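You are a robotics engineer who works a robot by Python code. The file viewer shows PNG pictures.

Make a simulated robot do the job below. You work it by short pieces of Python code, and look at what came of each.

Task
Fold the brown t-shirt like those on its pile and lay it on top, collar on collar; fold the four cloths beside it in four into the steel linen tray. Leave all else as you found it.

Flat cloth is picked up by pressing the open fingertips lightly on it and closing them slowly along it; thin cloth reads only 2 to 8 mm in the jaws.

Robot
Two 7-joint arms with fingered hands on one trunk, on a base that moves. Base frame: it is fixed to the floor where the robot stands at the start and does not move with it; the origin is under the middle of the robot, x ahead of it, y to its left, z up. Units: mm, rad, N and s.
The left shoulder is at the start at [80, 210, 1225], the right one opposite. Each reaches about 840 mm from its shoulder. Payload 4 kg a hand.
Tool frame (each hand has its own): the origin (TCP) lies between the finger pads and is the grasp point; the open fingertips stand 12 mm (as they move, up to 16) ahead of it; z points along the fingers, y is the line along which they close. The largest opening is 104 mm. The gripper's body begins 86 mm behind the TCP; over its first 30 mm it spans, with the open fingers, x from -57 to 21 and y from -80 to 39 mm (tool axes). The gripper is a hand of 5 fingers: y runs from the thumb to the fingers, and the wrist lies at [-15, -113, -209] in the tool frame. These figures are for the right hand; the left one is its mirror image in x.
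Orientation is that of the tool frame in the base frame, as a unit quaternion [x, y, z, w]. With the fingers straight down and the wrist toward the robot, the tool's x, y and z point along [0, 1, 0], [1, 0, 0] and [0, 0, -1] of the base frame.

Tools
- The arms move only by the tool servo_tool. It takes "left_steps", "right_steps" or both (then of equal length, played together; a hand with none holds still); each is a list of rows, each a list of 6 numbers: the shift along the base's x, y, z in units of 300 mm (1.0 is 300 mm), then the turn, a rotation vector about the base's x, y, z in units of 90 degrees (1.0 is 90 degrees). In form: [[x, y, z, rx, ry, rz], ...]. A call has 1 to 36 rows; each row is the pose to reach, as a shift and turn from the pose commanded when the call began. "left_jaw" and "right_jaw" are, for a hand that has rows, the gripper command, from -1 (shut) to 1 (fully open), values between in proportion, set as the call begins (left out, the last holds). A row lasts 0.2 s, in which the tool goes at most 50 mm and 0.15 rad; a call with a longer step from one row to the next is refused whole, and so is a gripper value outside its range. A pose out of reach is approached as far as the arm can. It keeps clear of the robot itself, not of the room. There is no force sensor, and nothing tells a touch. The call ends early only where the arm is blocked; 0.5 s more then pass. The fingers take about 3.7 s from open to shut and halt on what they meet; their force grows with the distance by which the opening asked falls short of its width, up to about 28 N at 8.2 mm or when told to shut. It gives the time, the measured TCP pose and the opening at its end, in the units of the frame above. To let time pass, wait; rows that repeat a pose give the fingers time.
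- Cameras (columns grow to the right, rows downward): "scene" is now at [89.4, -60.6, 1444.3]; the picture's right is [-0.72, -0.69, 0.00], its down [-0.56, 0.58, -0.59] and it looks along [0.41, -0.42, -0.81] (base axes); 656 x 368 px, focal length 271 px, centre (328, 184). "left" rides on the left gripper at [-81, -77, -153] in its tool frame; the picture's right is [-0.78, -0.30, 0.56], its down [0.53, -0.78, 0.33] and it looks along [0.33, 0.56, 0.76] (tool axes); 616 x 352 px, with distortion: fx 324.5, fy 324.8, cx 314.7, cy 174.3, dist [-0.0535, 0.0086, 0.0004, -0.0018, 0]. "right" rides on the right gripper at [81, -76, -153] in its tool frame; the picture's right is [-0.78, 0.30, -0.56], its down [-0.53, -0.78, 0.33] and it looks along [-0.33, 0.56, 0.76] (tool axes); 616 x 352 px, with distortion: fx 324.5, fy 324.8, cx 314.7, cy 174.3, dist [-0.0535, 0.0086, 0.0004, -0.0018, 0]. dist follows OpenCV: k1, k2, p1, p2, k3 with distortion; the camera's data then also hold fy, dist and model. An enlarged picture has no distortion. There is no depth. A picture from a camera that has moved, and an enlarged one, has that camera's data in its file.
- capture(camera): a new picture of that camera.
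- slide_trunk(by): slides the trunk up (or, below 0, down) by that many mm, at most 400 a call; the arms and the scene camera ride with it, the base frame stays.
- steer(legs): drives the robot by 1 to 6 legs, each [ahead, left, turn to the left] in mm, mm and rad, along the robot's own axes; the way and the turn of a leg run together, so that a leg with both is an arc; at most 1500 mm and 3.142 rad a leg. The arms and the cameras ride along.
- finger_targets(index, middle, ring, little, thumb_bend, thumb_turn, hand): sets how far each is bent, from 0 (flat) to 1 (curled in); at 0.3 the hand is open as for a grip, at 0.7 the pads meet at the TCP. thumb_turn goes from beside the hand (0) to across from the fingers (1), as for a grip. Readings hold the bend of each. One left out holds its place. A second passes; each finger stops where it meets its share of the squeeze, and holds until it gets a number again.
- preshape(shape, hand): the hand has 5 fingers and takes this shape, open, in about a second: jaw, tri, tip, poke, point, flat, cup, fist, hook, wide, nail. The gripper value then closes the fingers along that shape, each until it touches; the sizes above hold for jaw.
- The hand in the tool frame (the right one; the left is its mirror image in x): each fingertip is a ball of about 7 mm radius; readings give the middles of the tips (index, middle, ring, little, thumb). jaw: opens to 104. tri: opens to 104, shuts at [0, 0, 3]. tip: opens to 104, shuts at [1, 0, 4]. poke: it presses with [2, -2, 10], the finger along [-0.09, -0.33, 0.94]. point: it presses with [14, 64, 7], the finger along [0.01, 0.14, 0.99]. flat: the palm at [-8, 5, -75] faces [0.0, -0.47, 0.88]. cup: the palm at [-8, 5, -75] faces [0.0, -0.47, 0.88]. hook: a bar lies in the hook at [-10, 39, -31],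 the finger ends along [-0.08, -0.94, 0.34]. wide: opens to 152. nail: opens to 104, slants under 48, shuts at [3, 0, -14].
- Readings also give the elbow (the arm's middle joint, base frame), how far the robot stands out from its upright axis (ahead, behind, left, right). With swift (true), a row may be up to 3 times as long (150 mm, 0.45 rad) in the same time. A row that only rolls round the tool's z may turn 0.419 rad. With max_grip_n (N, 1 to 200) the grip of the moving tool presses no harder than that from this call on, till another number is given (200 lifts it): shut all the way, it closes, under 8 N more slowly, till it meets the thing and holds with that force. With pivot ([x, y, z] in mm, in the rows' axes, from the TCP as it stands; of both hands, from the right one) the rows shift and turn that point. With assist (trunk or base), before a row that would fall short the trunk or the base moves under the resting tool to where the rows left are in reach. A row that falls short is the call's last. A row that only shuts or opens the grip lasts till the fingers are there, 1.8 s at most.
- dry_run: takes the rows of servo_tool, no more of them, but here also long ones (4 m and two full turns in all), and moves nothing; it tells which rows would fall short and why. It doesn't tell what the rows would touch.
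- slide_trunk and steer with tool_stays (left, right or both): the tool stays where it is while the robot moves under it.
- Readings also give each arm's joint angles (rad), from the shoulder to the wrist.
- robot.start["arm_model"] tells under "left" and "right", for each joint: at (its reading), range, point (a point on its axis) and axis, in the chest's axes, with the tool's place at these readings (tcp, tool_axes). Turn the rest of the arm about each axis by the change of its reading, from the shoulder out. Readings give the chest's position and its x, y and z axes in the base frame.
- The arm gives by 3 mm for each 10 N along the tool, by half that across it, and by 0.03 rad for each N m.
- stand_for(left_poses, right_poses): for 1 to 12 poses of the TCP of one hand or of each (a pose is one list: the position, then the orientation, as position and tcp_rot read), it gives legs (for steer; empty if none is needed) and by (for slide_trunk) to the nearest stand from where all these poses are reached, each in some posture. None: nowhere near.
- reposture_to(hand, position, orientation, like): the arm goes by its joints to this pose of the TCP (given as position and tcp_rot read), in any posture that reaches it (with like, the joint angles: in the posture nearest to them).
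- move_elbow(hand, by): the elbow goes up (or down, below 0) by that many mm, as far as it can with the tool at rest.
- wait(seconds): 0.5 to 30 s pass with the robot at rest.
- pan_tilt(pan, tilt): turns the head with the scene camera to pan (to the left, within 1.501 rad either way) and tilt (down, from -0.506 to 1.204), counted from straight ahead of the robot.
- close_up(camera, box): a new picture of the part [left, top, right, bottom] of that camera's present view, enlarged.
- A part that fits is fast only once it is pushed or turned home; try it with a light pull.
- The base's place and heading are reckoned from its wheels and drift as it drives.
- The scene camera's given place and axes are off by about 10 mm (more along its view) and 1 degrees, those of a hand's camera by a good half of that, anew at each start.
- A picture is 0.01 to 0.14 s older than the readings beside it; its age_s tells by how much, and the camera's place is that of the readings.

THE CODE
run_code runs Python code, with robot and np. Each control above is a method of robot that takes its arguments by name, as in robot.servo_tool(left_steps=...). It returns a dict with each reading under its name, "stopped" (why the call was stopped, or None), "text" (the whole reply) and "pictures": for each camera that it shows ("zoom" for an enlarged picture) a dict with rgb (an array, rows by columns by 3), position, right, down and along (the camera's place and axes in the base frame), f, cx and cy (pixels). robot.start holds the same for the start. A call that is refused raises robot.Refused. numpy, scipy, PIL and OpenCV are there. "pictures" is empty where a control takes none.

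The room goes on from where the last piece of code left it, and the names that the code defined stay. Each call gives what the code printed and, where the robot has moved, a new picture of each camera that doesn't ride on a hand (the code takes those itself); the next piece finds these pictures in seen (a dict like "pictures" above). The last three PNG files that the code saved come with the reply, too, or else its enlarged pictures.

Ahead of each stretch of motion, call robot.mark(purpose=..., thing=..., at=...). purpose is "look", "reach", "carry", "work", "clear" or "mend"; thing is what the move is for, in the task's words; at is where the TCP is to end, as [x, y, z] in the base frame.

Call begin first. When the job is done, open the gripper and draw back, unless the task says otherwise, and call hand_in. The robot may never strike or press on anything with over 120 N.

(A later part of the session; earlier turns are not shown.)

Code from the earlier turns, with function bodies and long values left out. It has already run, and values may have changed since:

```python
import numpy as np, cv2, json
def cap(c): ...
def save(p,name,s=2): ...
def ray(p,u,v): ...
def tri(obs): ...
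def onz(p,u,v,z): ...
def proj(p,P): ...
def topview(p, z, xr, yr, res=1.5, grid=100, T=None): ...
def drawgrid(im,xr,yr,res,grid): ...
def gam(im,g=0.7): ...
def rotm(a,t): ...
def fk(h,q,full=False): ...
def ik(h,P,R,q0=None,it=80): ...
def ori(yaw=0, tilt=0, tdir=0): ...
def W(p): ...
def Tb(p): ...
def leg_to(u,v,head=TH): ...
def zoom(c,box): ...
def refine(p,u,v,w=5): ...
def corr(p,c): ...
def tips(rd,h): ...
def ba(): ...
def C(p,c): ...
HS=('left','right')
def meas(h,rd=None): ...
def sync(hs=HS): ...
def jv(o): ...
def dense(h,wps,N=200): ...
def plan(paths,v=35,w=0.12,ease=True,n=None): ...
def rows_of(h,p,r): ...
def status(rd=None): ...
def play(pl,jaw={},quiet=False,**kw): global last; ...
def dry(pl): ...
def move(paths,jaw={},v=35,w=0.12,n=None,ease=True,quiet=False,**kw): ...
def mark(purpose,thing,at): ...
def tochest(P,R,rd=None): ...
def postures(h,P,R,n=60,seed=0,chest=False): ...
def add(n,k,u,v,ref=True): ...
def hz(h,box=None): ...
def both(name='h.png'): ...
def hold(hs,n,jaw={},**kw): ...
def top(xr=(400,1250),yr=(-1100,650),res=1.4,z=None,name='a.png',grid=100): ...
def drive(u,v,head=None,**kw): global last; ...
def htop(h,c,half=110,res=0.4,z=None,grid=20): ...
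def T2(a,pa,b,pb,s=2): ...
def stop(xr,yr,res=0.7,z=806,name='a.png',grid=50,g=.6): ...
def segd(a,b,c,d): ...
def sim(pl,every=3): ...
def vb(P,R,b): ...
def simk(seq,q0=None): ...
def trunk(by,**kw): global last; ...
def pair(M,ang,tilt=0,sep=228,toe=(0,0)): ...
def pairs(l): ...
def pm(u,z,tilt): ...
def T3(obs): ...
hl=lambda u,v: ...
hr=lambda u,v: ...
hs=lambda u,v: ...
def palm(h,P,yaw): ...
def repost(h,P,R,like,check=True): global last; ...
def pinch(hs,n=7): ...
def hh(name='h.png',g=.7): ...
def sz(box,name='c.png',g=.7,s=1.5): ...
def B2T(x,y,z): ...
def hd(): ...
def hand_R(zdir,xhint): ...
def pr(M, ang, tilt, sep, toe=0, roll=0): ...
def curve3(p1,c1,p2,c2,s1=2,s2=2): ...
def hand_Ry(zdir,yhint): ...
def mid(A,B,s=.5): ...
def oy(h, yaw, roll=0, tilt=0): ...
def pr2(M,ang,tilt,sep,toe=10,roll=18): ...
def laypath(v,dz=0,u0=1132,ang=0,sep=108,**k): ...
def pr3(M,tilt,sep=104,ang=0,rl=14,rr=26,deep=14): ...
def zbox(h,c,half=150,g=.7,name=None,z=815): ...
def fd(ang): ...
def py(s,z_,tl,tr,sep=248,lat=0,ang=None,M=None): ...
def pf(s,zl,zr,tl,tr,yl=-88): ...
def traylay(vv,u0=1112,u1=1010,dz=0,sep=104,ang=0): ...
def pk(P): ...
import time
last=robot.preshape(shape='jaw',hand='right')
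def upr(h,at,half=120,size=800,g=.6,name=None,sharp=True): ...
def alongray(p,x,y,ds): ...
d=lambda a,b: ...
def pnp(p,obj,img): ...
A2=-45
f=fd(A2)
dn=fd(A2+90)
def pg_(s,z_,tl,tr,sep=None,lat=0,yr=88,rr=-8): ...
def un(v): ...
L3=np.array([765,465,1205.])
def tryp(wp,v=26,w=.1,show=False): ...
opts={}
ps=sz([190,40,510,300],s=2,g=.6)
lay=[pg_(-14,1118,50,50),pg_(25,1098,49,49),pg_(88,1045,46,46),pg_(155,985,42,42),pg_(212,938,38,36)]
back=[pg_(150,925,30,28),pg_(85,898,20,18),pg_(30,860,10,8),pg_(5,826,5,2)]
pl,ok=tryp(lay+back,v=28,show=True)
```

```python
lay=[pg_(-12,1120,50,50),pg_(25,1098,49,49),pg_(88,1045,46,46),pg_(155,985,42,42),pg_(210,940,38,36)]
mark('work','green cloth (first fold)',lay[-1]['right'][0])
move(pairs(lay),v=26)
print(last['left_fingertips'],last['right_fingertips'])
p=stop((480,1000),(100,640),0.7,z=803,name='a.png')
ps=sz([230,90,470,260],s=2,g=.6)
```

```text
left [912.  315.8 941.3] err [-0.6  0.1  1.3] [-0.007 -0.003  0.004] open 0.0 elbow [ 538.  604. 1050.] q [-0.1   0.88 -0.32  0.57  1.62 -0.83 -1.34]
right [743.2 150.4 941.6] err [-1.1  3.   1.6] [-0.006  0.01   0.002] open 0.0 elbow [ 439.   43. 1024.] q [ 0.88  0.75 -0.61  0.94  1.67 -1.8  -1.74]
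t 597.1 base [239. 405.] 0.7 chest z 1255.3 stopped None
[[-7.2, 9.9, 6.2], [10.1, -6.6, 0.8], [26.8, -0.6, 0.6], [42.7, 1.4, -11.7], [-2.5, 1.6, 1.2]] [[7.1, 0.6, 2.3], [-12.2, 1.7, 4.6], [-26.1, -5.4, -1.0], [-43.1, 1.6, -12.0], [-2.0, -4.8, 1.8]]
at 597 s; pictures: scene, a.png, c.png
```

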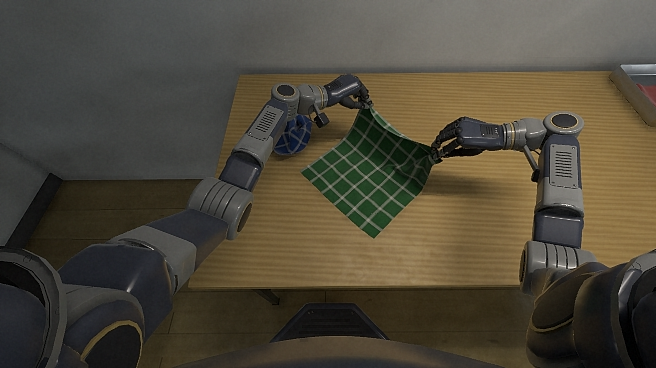

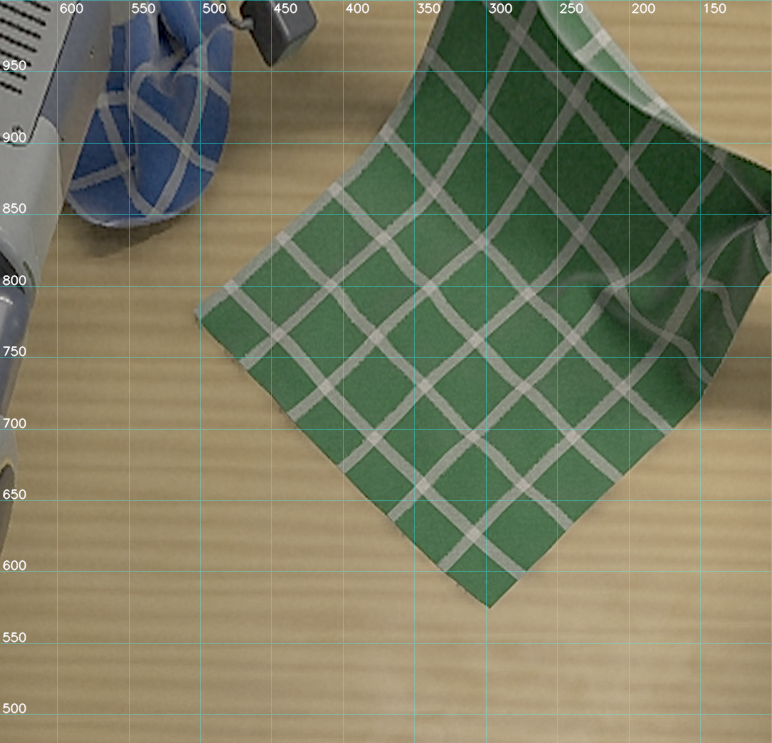

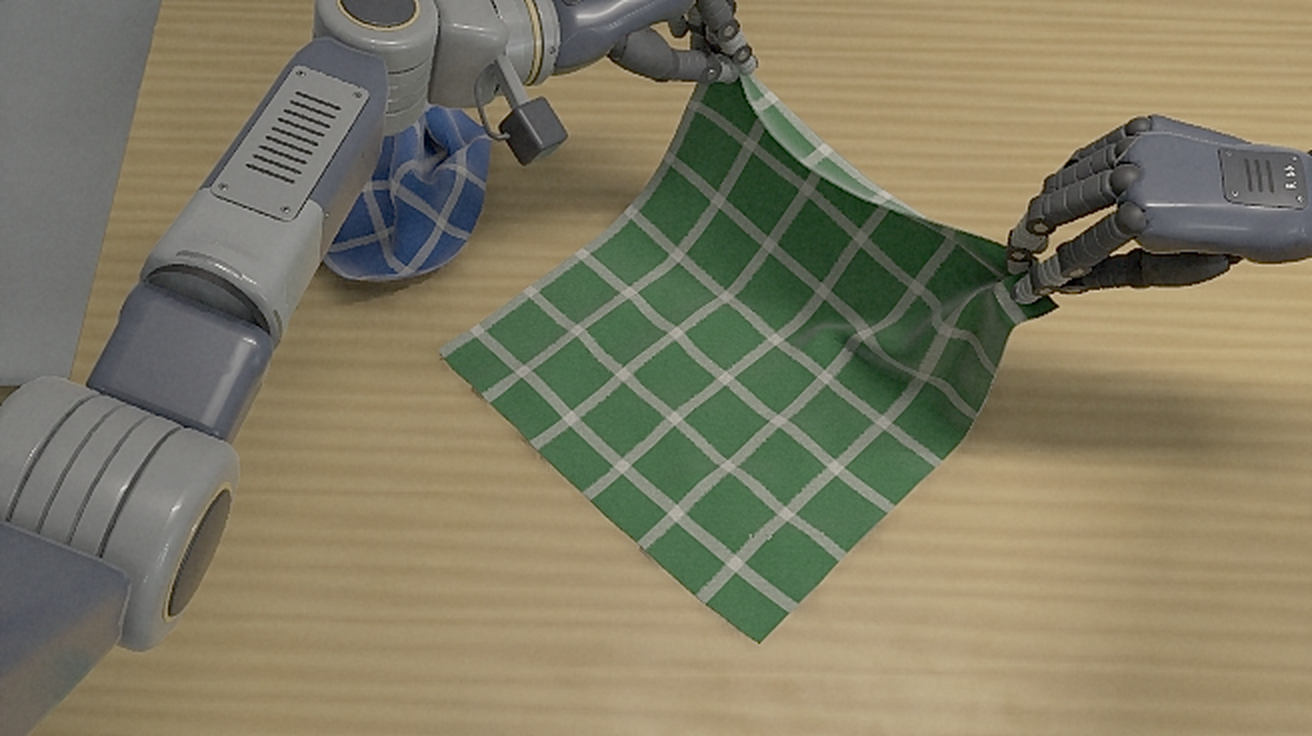

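```python
cl=Tb(onz(ps,440/2,355/2,803));cr=Tb(onz(ps,760/2,643/2,803));print(cl.round(0),cr.round(0),np.linalg.norm(cl-cr))
cl[2]=cr[2]=0
TL=cl+27*f-15*dn;TR=cr+31*f+26*dn;print(TL,TR,np.linalg.norm(TL-TR))
def pfg(s,zl,zr,tl,tr,yr=90,rr=-6): return {'left':(TL+s*f+[0,0,zl],rotm(dn,-np.radians(tl))@oy('left',A2-5,14)),'right':(TR+s*f+[0,0,zr],oy('right',yr,rr,tr))}
back=[pfg(132,928,928,32,28),pfg(74,897,897,24,18),pfg(28,862,862,16,9),pfg(4,836,838,10,3)]
pl,ok=tryp(back,v=24)
if ok:
    play(pl)
    p=stop((480,1000),(100,640),0.7,z=806,name='a.png')
    ql=zbox('left',cl[:2],70);qr=zbox('right',cr[:2],70)
```

```text
[778. 503. 803.] [575. 296. 803.] 289.76824553065654
[786.628 472.854   0.   ] [614.869 292.81    0.   ] 248.83126688994264
12 every row is in reach
left [785.8 470.8 836.6] err [-3.6  0.7  0.6] [-0.01   0.002  0.003] open 0.0 elbow [442. 678. 988.] q [ 0.37  0.53 -0.6   1.14  1.04 -1.14 -0.81]
right [616.7 294.4 839.7] err [-1.   4.4  1.7] [-0.007  0.002  0.   ] open 0.0 elbow [321. 169. 956.] q [ 1.02  0.11 -1.    1.75  0.79 -1.67 -1.48]
t 600.2 base [239. 405.] 0.7 chest z 1255.1 stopped None
at 601 s; pictures: scene, a.png, l.png, r.png
```

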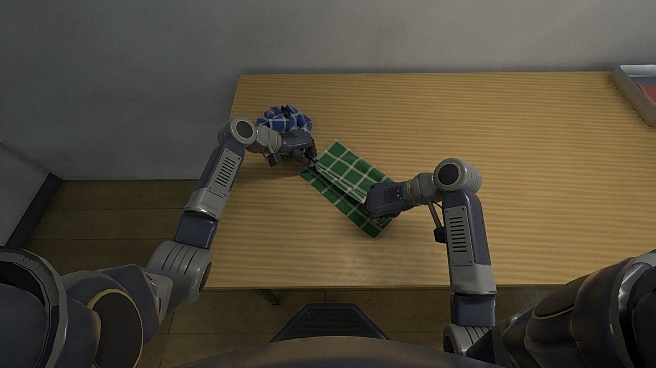

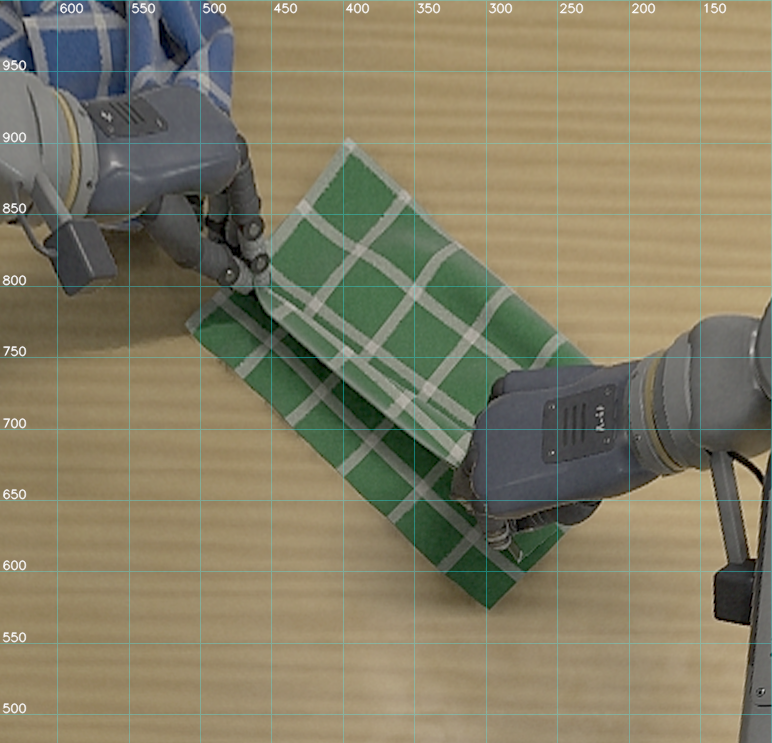

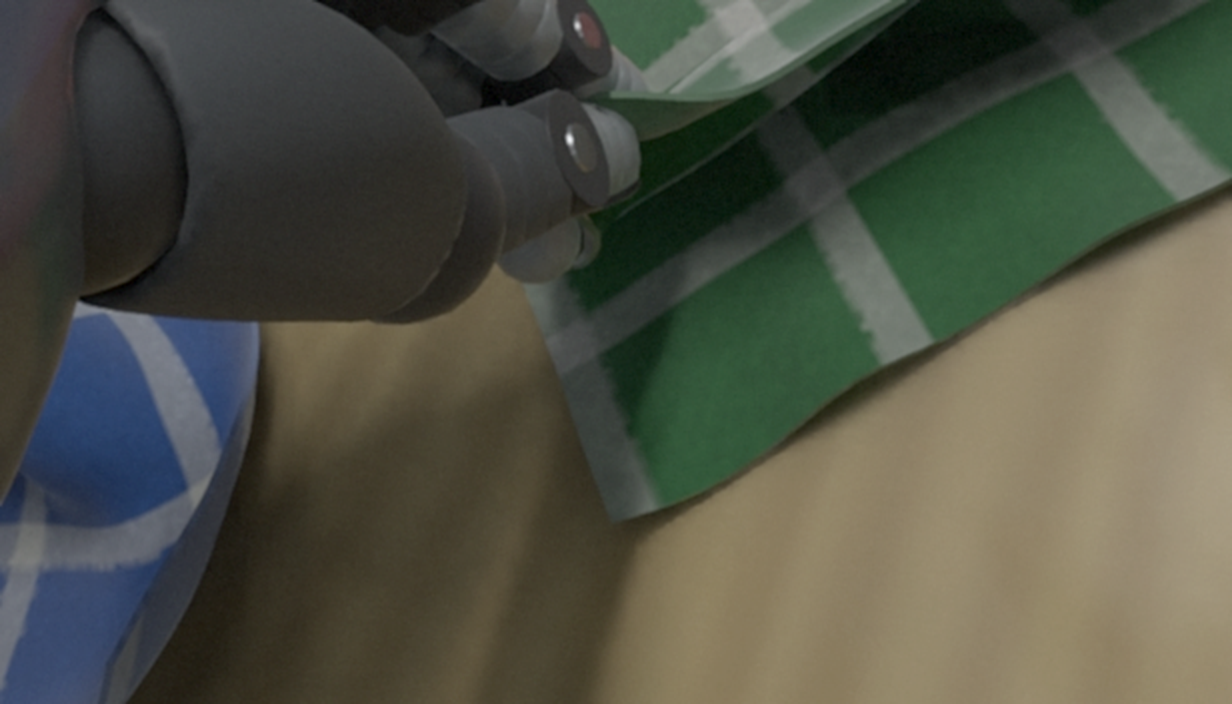

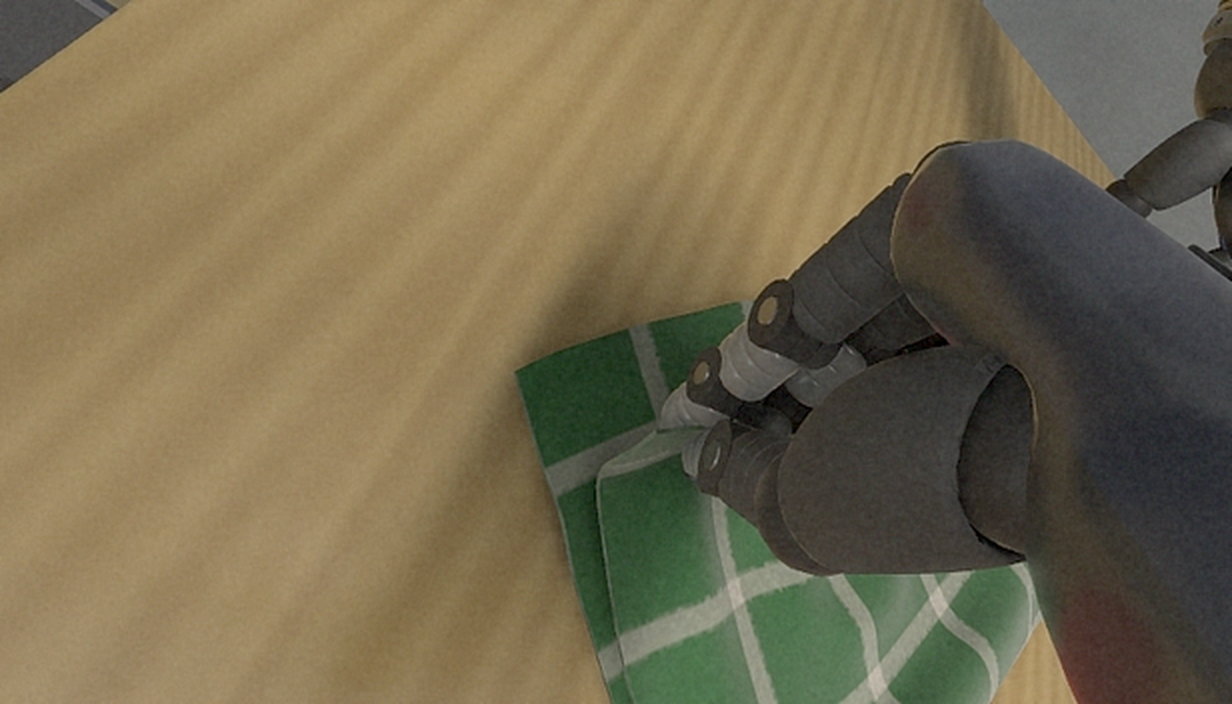

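```python
mark('clear','green cloth',np.r_[TR[:2],890])
e0=pfg(1,828,830,10,3)
play(plan({h:[e0[h]] for h in HS},n=6,ease=False),{'left':36,'right':28},quiet=True)
ql=zbox('left',cl[:2],70);qr=zbox('right',cr[:2],70)
ps=sz([260,110,440,250],s=2,g=.6)
```

```text
at 603 s; pictures: scene, l.png, r.png, c.png
```

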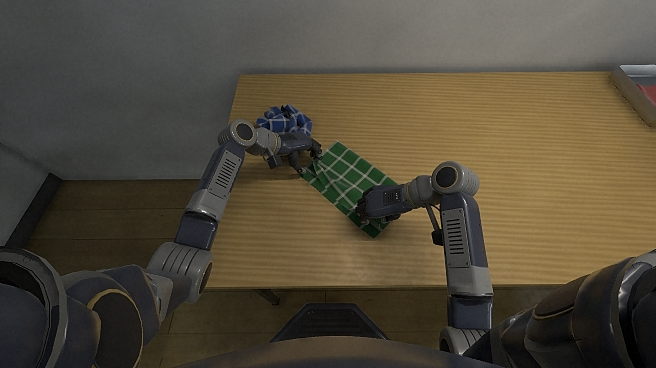

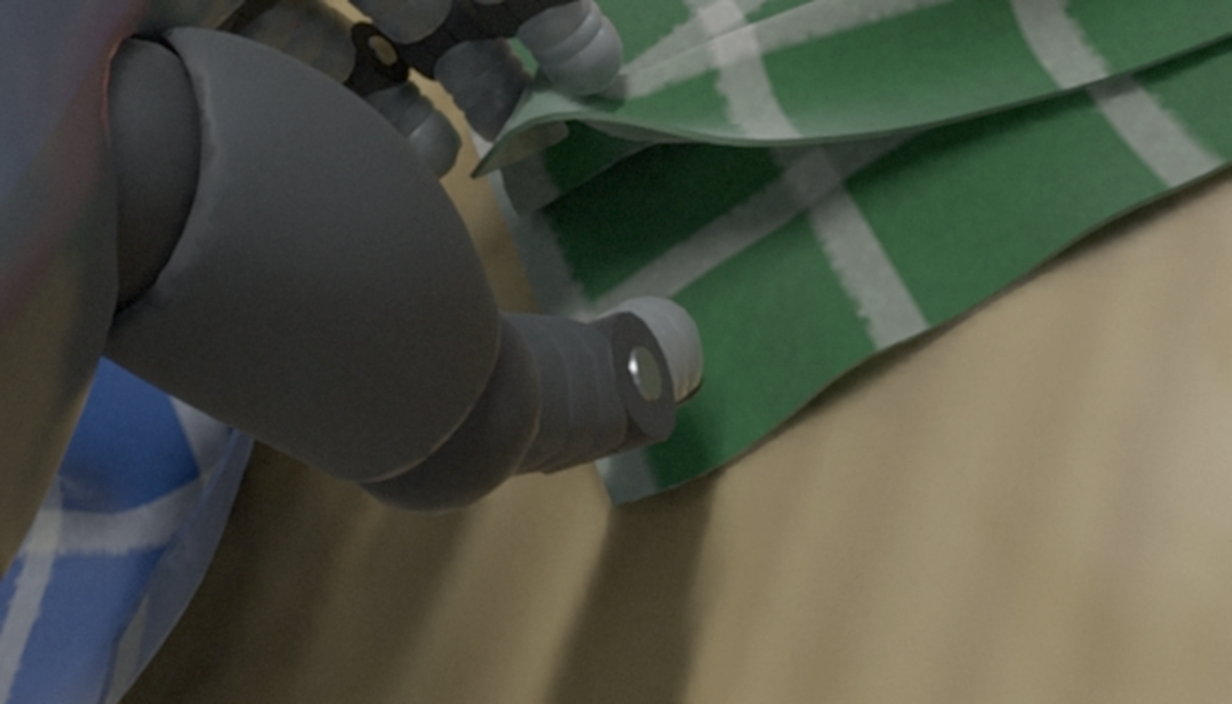

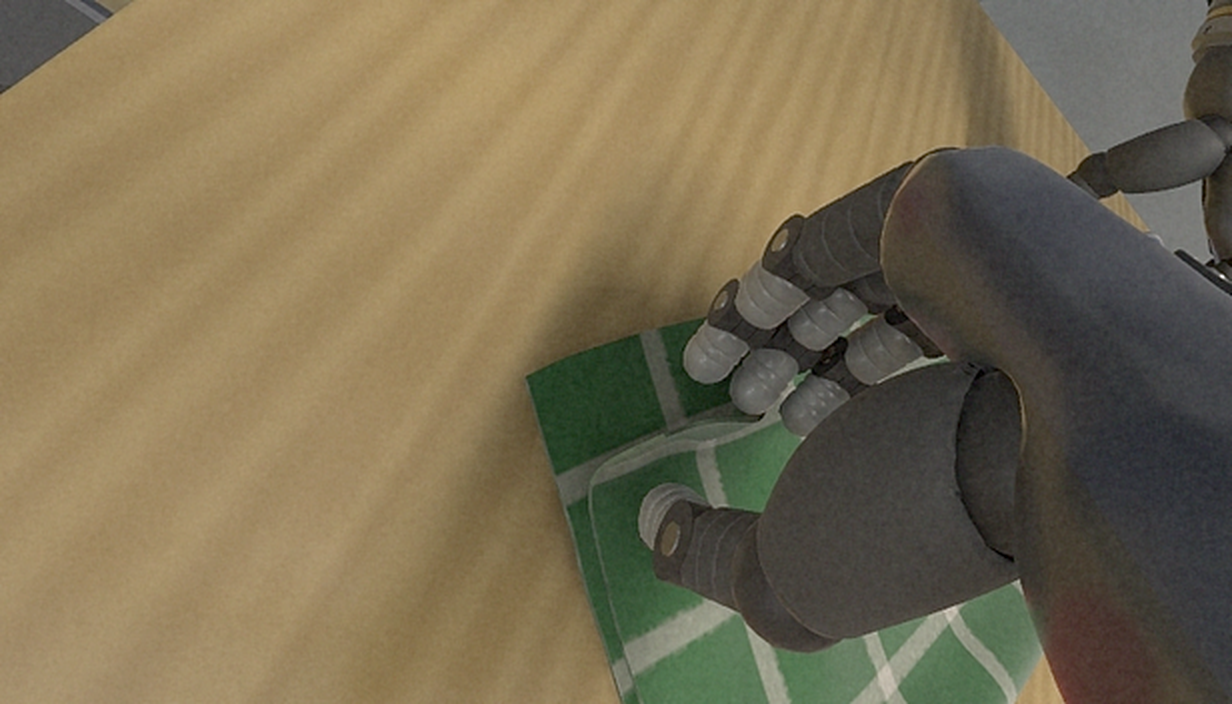

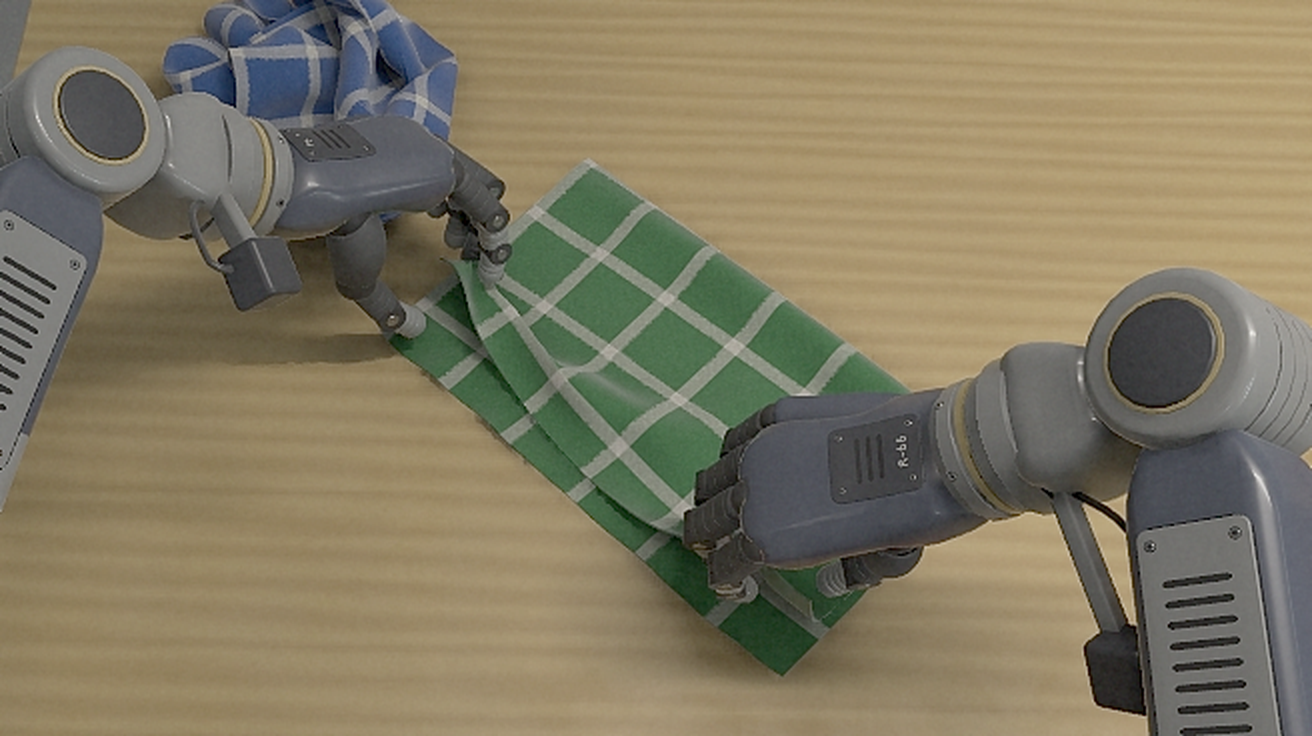

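```python
w1={h:(e0[h][0]-30*f+[0,0,0 if h=='left' else -2],e0[h][1]) for h in HS}
w2={h:(e0[h][0]-48*f+[0,0,8],e0[h][1]) for h in HS}
w3={h:(e0[h][0]-52*f+[0,0,60],e0[h][1]) for h in HS}
pl,ok=tryp([w1,w2,w3],v=16)
if ok:
    play(pl)
    p=stop((480,1000),(100,640),0.7,z=808,name='a.png')
    ql=zbox('left',cl[:2]+20*f[:2],70);qr=zbox('right',cr[:2]+20*f[:2],70)
```

```text
8 every row is in reach
left [748.7 509.1 889.5] err [-1.9  0.2  1.5] [-0.007  0.001  0.005] open 37.4 elbow [414. 688. 979.] q [ 0.54  0.46 -0.61  1.43  1.   -1.35 -0.73]
right [578.1 332.8 891.5] err [-0.7  3.9  1.5] [-0.008  0.006 -0.001] open 29.8 elbow [305. 192. 955.] q [ 0.98  0.01 -1.03  1.99  0.71 -1.78 -1.31]
t 605.7 base [239. 405.] 0.7 chest z 1254.5 stopped None
at 606 s; pictures: scene, a.png, l.png, r.png
```

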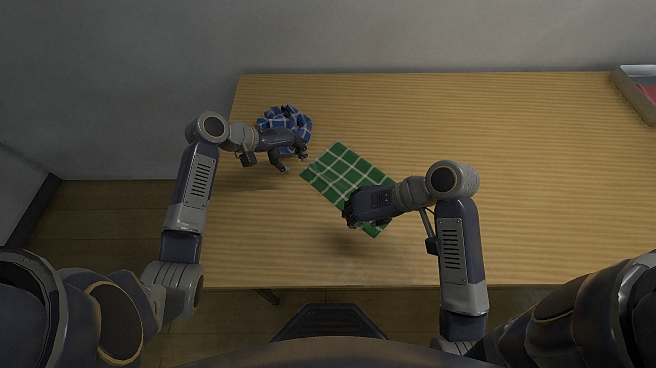

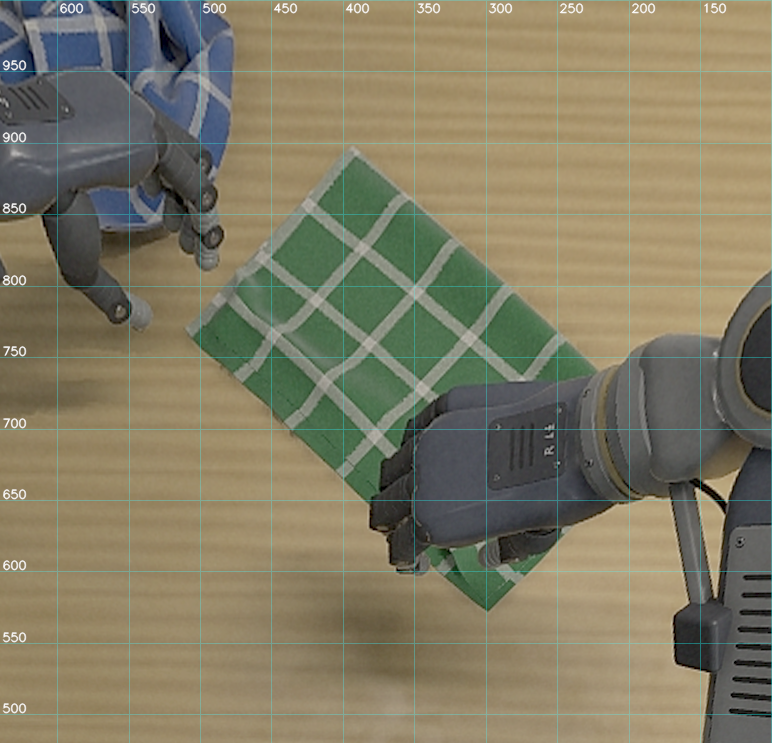

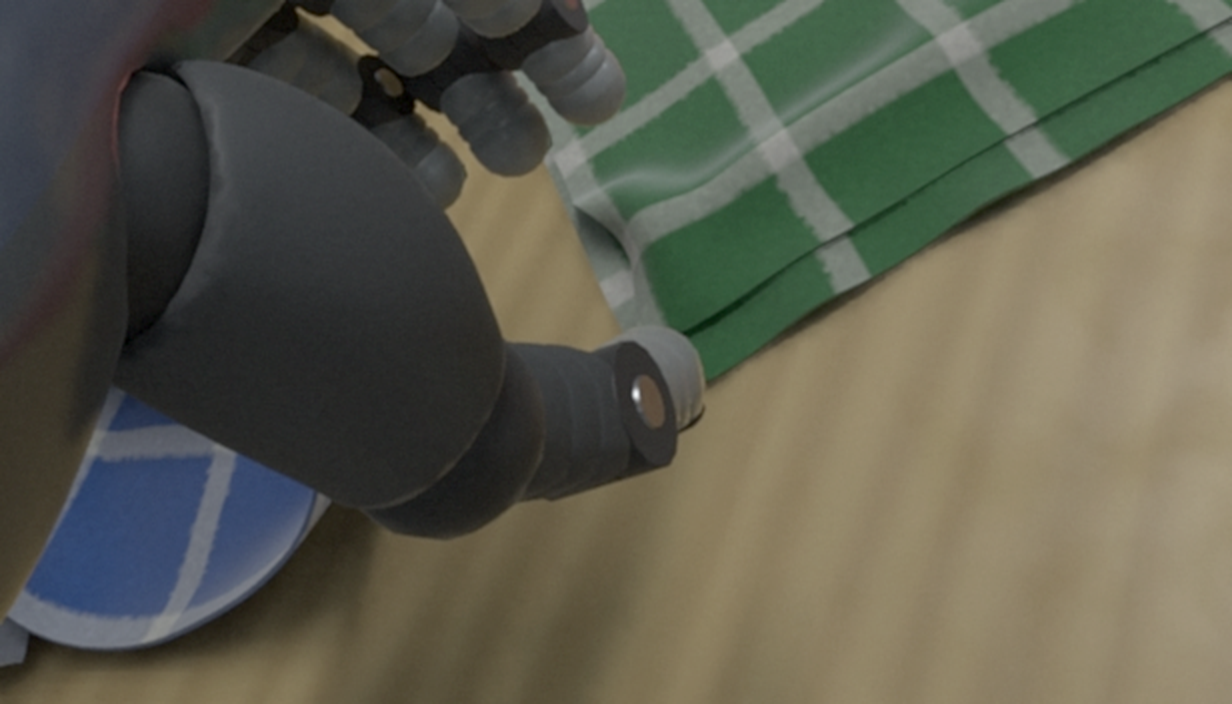

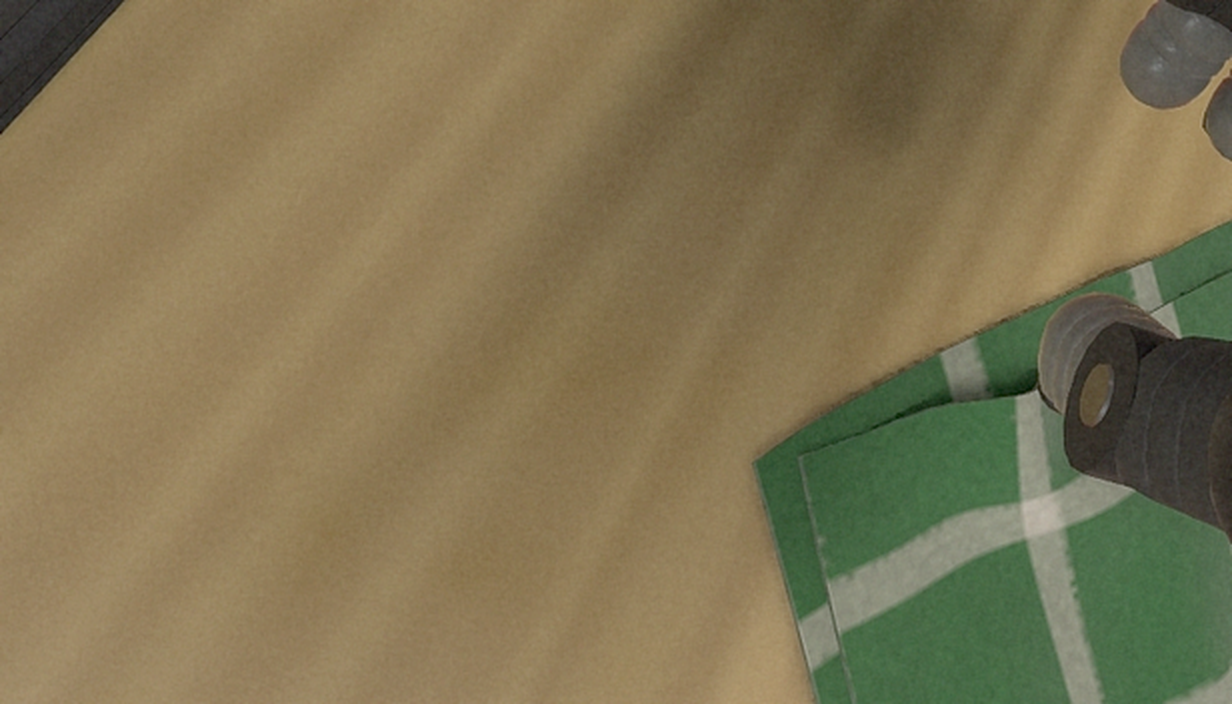

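```python
ps=sz([280,125,380,181],s=2,g=.6)
cL=Tb(onz(p,*proj(p,W(np.array([[769,509,808.]])))[0],803));cF=Tb(onz(p,*proj(p,W(np.array([[897,393,808.]])))[0],818));print(cL,cF)
e_=un(np.r_[(cL-cF)[:2],0]);ang2=np.degrees(np.arctan2(e_[1],e_[0]))-90;print(ang2,np.linalg.norm((cL-cF)[:2]))
g_=fd(ang2)
Mg=(cL+cF)/2+3*e_-33*g_;Mg[2]=813;print(Mg)
up=np.array([0,0,1.])
wp=[{'left':([760,490,905],oy('left',-10,16,8)),'right':([700,340,915],oy('right',72,6,8))},pr2(Mg+62*up,ang2,3,112),pr2(Mg,ang2,1,112),pr2(Mg+[-20,-20,120],ang2-5,20,112),pr2(Mg+[-50,-40,290],20,35,112)]
pl,ok=tryp(wp,show=True)
```

```text
[772.122 509.689 803.   ] [888.556 393.205 818.   ]
44.98773285502892 164.6975447817729
[804.879 430.24  813.   ]
34 every row is in reach
0  l [751. 508. 890.] e0/0.00 elb[ 175.  281. -276.] q4 1.43 q6 -1.33 | r [585. 329. 893.] e0/0.00 elb[  68. -224. -300.] q4 1.96 q6 -1.76 | gap 186 4 2
3  l [755. 501. 900.] e0/0.00 elb[ 154.  267. -285.] q4 1.57 q6 -1.23 | r [628. 331. 907.] e0/0.00 elb[ 118. -281. -289.] q4 1.83 q6 -1.63 | gap 151 4 2
6  l [759. 494. 904.] e0/0.00 elb[ 136.  253. -292.] q4 1.69 q6 -1.15 | r [675. 337. 914.] e0/0.00 elb[ 162. -303. -272.] q4 1.66 q6 -1.52 | gap 122 3 3
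9  l [761. 486. 904.] e0/0.00 elb[ 127.  242. -295.] q4 1.74 q6 -1.12 | r [726. 346. 914.] e0/0.00 elb[ 206. -310. -252.] q4 1.45 q6 -1.42 | gap 89 3 3
12  l [764. 477. 898.] e0/0.00 elb[ 131.  236. -295.] q4 1.73 q6 -1.16 | r [790. 368. 905.] e0/0.00 elb[ 262. -297. -220.] q4 1.13 q6 -1.29 | gap 57 3 3
15  l [765. 471. 884.] e0/0.00 elb[ 145.  230. -292.] q4 1.66 q6 -1.28 | r [837. 388. 886.] e0/0.00 elb[ 301. -269. -192.] q4 0.79 q6 -1.19 | gap 43 4 4
18  l [765. 470. 834.] e0/0.00 elb[ 143.  227. -293.] q4 1.51 q6 -1.23 | r [844. 391. 834.] e0/0.00 elb[ 309. -248. -189.] q4 0.55 q6 -1.10 | gap 32 4 4
21  l [762. 466. 838.] e0/0.00 elb[ 131.  226. -296.] q4 1.52 q6 -1.20 | r [840. 386. 838.] e0/0.00 elb[ 283. -264. -212.] q4 0.72 q6 -1.05 | gap 32 4 4
24  l [750. 454. 921.] e0/0.00 elb[ 139.  224. -294.] q4 1.72 q6 -1.37 | r [823. 369. 921.] e0/0.00 elb[ 239. -293. -239.] q4 1.16 q6 -1.11 | gap 32 4 4
27  l [744. 449. 989.] e0/0.00 elb[ 145.  225. -293.] q4 1.89 q6 -1.39 | r [807. 357. 989.] e0/0.00 elb[ 208. -299. -255.] q4 1.48 q6 -1.11 | gap 32 4 4
30  l [ 738.  444. 1055.] e0/0.00 elb[ 164.  227. -288.] q4 2.04 q6 -1.41 | r [ 789.  346. 1055.] e0/0.00 elb[ 190. -298. -264.] q4 1.76 q6 -1.12 | gap 31 4 4
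33  l [ 736.  443. 1103.] e0/0.00 elb[ 188.  229. -279.] q4 2.13 q6 -1.44 | r [ 774.  338. 1103.] e0/0.00 elb[ 185. -297. -266.] q4 1.93 q6 -1.13 | gap 32 4 4
at 606 s; pictures: scene, c.png
```

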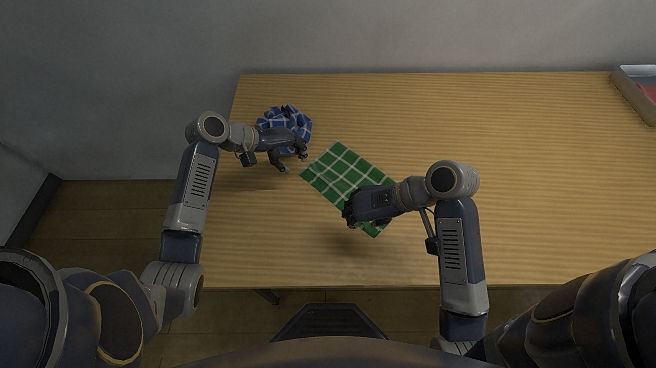

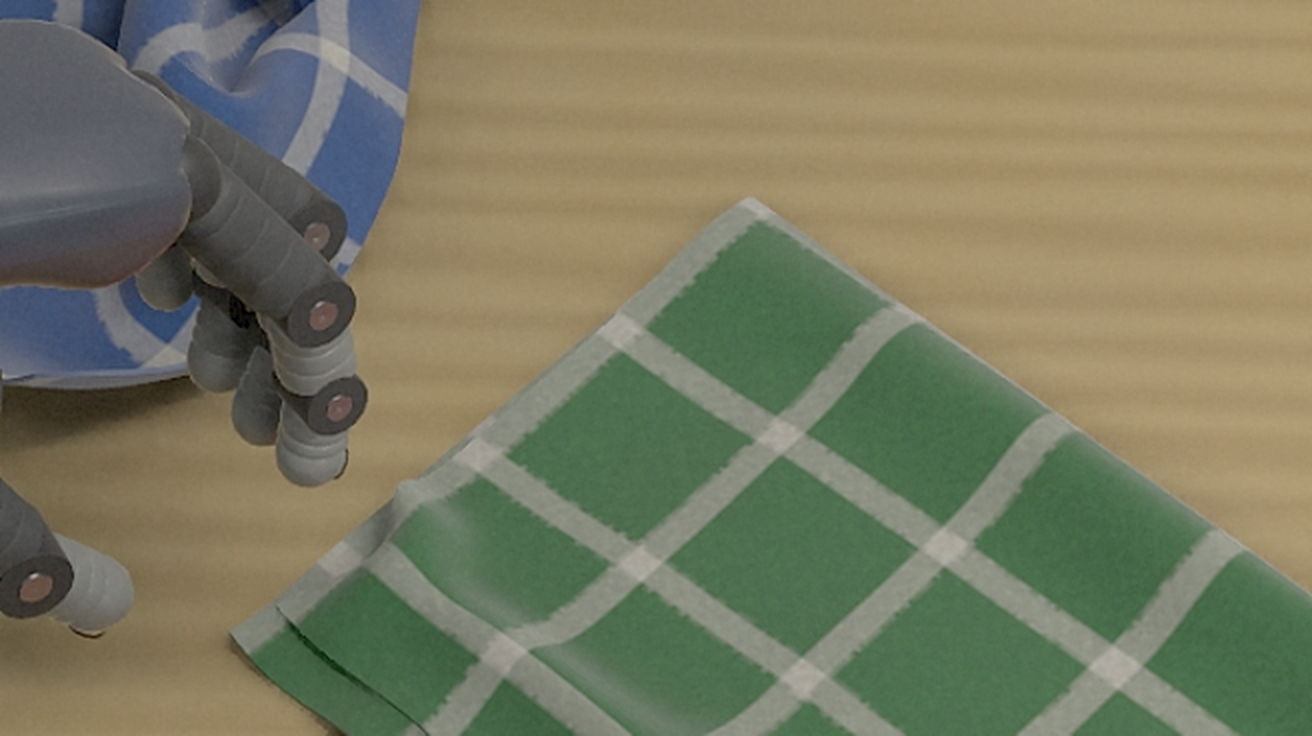

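```python
Mg=(cL+cF)/2-1*e_-33*g_;Mg[2]=813;SP=106
mark('reach','green cloth (end of strip)',pr2(Mg,ang2,1,SP)['right'][0])
last=robot.preshape(shape='tip',hand='left');last=robot.preshape(shape='tip',hand='right')
wp=[{'left':([760,490,900],oy('left',-10,16,8)),'right':([710,345,910],oy('right',72,6,8))},pr2(Mg+45*up,ang2,2,SP)]
move(pairs(wp),{'left':36,'right':36},v=40,w=.14)
for h in HS: print(h,Tb(tips(last,h)).round(0).tolist())
ql=zbox('left',(785,470),70);qr=zbox('right',(850,405),70)
```

```text
left [768.4 465.1 860. ] err [-1.9  0.2  2. ] [ 0.002 -0.007  0.005] open 36.4 elbow [391. 631. 964.] q [ 0.02  0.3  -0.65  1.56 -0.39 -1.31  1.35]
right [844.  393.3 859.8] err [-1.1  3.3  1.8] [-0.002  0.014  0.005] open 33.6 elbow [ 555.  153. 1069.] q [ 0.14  0.95 -0.75  0.64  1.28 -1.15 -0.76]
t 611.2 base [239. 405.] 0.7 chest z 1255.1 stopped None
left [[789.0, 479.0, 857.0], [750.0, 481.0, 902.0], [737.0, 493.0, 904.0], [729.0, 502.0, 907.0], [748.0, 449.0, 856.0]]
right [[857.0, 415.0, 856.0], [861.0, 377.0, 901.0], [873.0, 363.0, 904.0], [883.0, 353.0, 907.0], [830.0, 373.0, 857.0]]
at 611 s; pictures: scene, l.png, r.png
```

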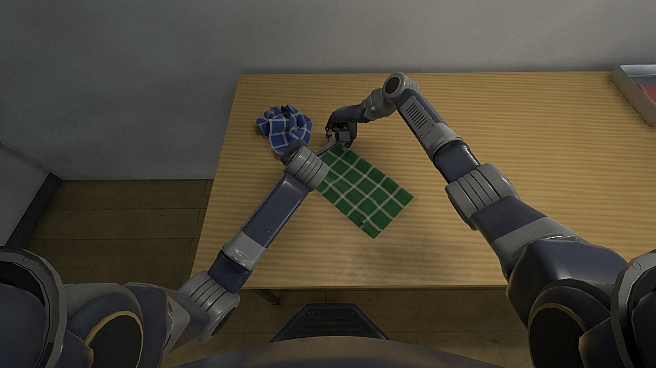

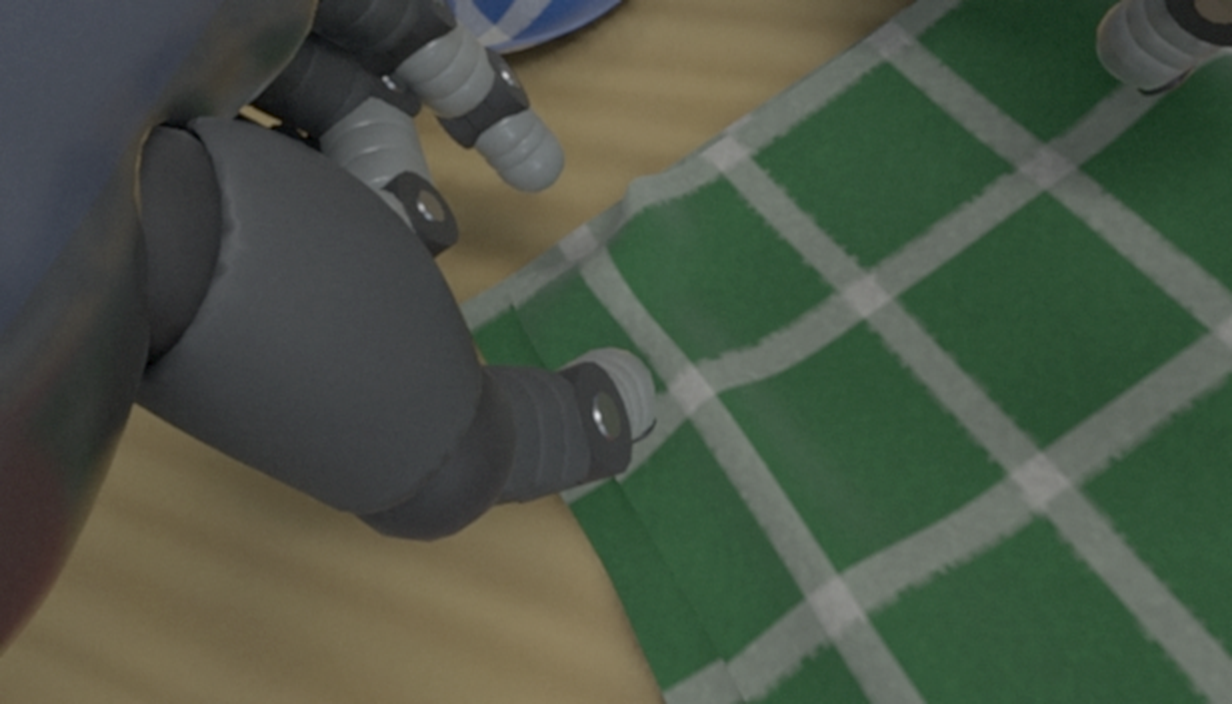

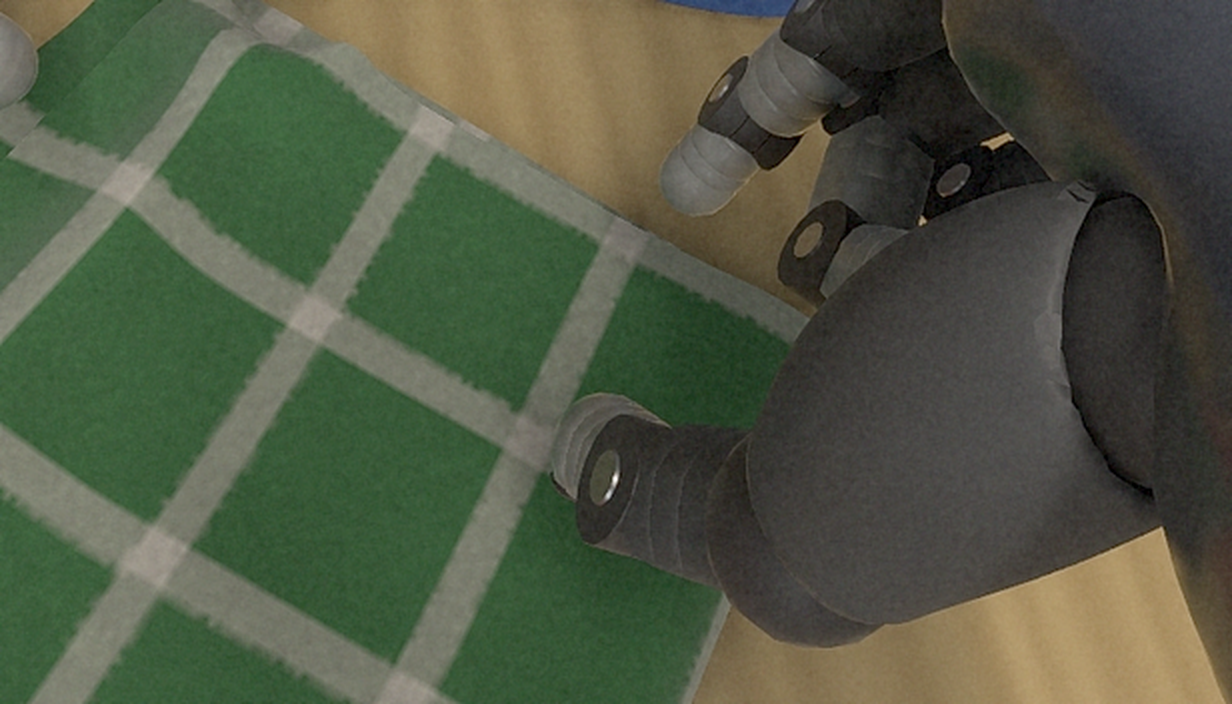

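```python
for q_,pts in ((ql,[(470,300),(560,238),(718,138),(885,25)]),(qr,[(445,115),(640,228),(805,320)])):
    for x,y in pts:
        P=Tb(onz(q_,x/2,y/2,807));print(P.round(0),((P-Mg)@g_).round(1),((P-Mg)@e_).round(1))
for h in HS:
    t=Tb(tips(last,h));print(h,[(((t[i]-Mg)@g_).round(1),((t[i]-Mg)@e_).round(1)) for i in (0,4)])
print(T3([(ql,868/2,296/2),(qr,315/2,318/2)]),T3([(ql,1048/2,168/2),(qr,535/2,440/2)]),T3([(ql,692/2,390/2),(qr,125/2,182/2)]))
print(Tb(onz(ql,615/2,480/2,808)),((Tb(onz(ql,615/2,480/2,808))-Mg)@e_),((Tb(onz(qr,715/2,625/2,815))-Mg)@e_))
```

```text
[775. 507. 807.] 32.9 79.4
[794. 489. 807.] 34.4 53.4
[826. 458. 807.] 34.8 8.4
[863. 425. 807.] 37.0 -40.8
[827. 458. 807.] 35.6 7.8
[864. 425. 807.] 38.0 -41.5
[895. 398. 807.] 40.7 -82.8
left [(np.float64(22.8), np.float64(49.4)), (np.float64(-27.3), np.float64(57.5))]
right [(np.float64(26.0), np.float64(-43.5)), (np.float64(-22.8), np.float64(-54.1))]
(array([794.6, 418. , 804. ]), [0.6, 0.6]) (array([831.6, 386. , 802.6]), [0.7, 0.7]) (array([764.2, 447.8, 813.1]), [0.5, 0.5])
[743.401 459.894 808.   ] 68.43522256645859 -89.98516633622903
at 611 s; pictures: none, as the robot has not moved
```

```python
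Mg2=Mg+2*g_;Mg2[2]=811
move(pairs([pr2(Mg2,ang2,2,SP)]),v=16,quiet=True)
for h in HS: print(h,Tb(tips(last,h))[[0,4]].round(1).tolist())
mark('work','green cloth (pinch end)',pr2(Mg2,ang2,1,SP)['right'][0])
pinch(HS,9)
ql=zbox('left',(775,465),55);qr=zbox('right',(848,398),55)
```

```text
left [[789.8, 480.4, 811.4], [749.0, 452.4, 811.0]]
right [[858.1, 417.0, 810.4], [829.4, 375.1, 811.4]]
left tips [-2.0, 2.9, 3.6] [9.0, -4.3, -51.0] [-1.2, -9.4, 4.7]
right tips [2.3, 4.5, 3.2] [-9.0, -4.5, -52.2] [-0.9, -7.8, 2.6]
at 616 s; pictures: scene, l.png, r.png
```

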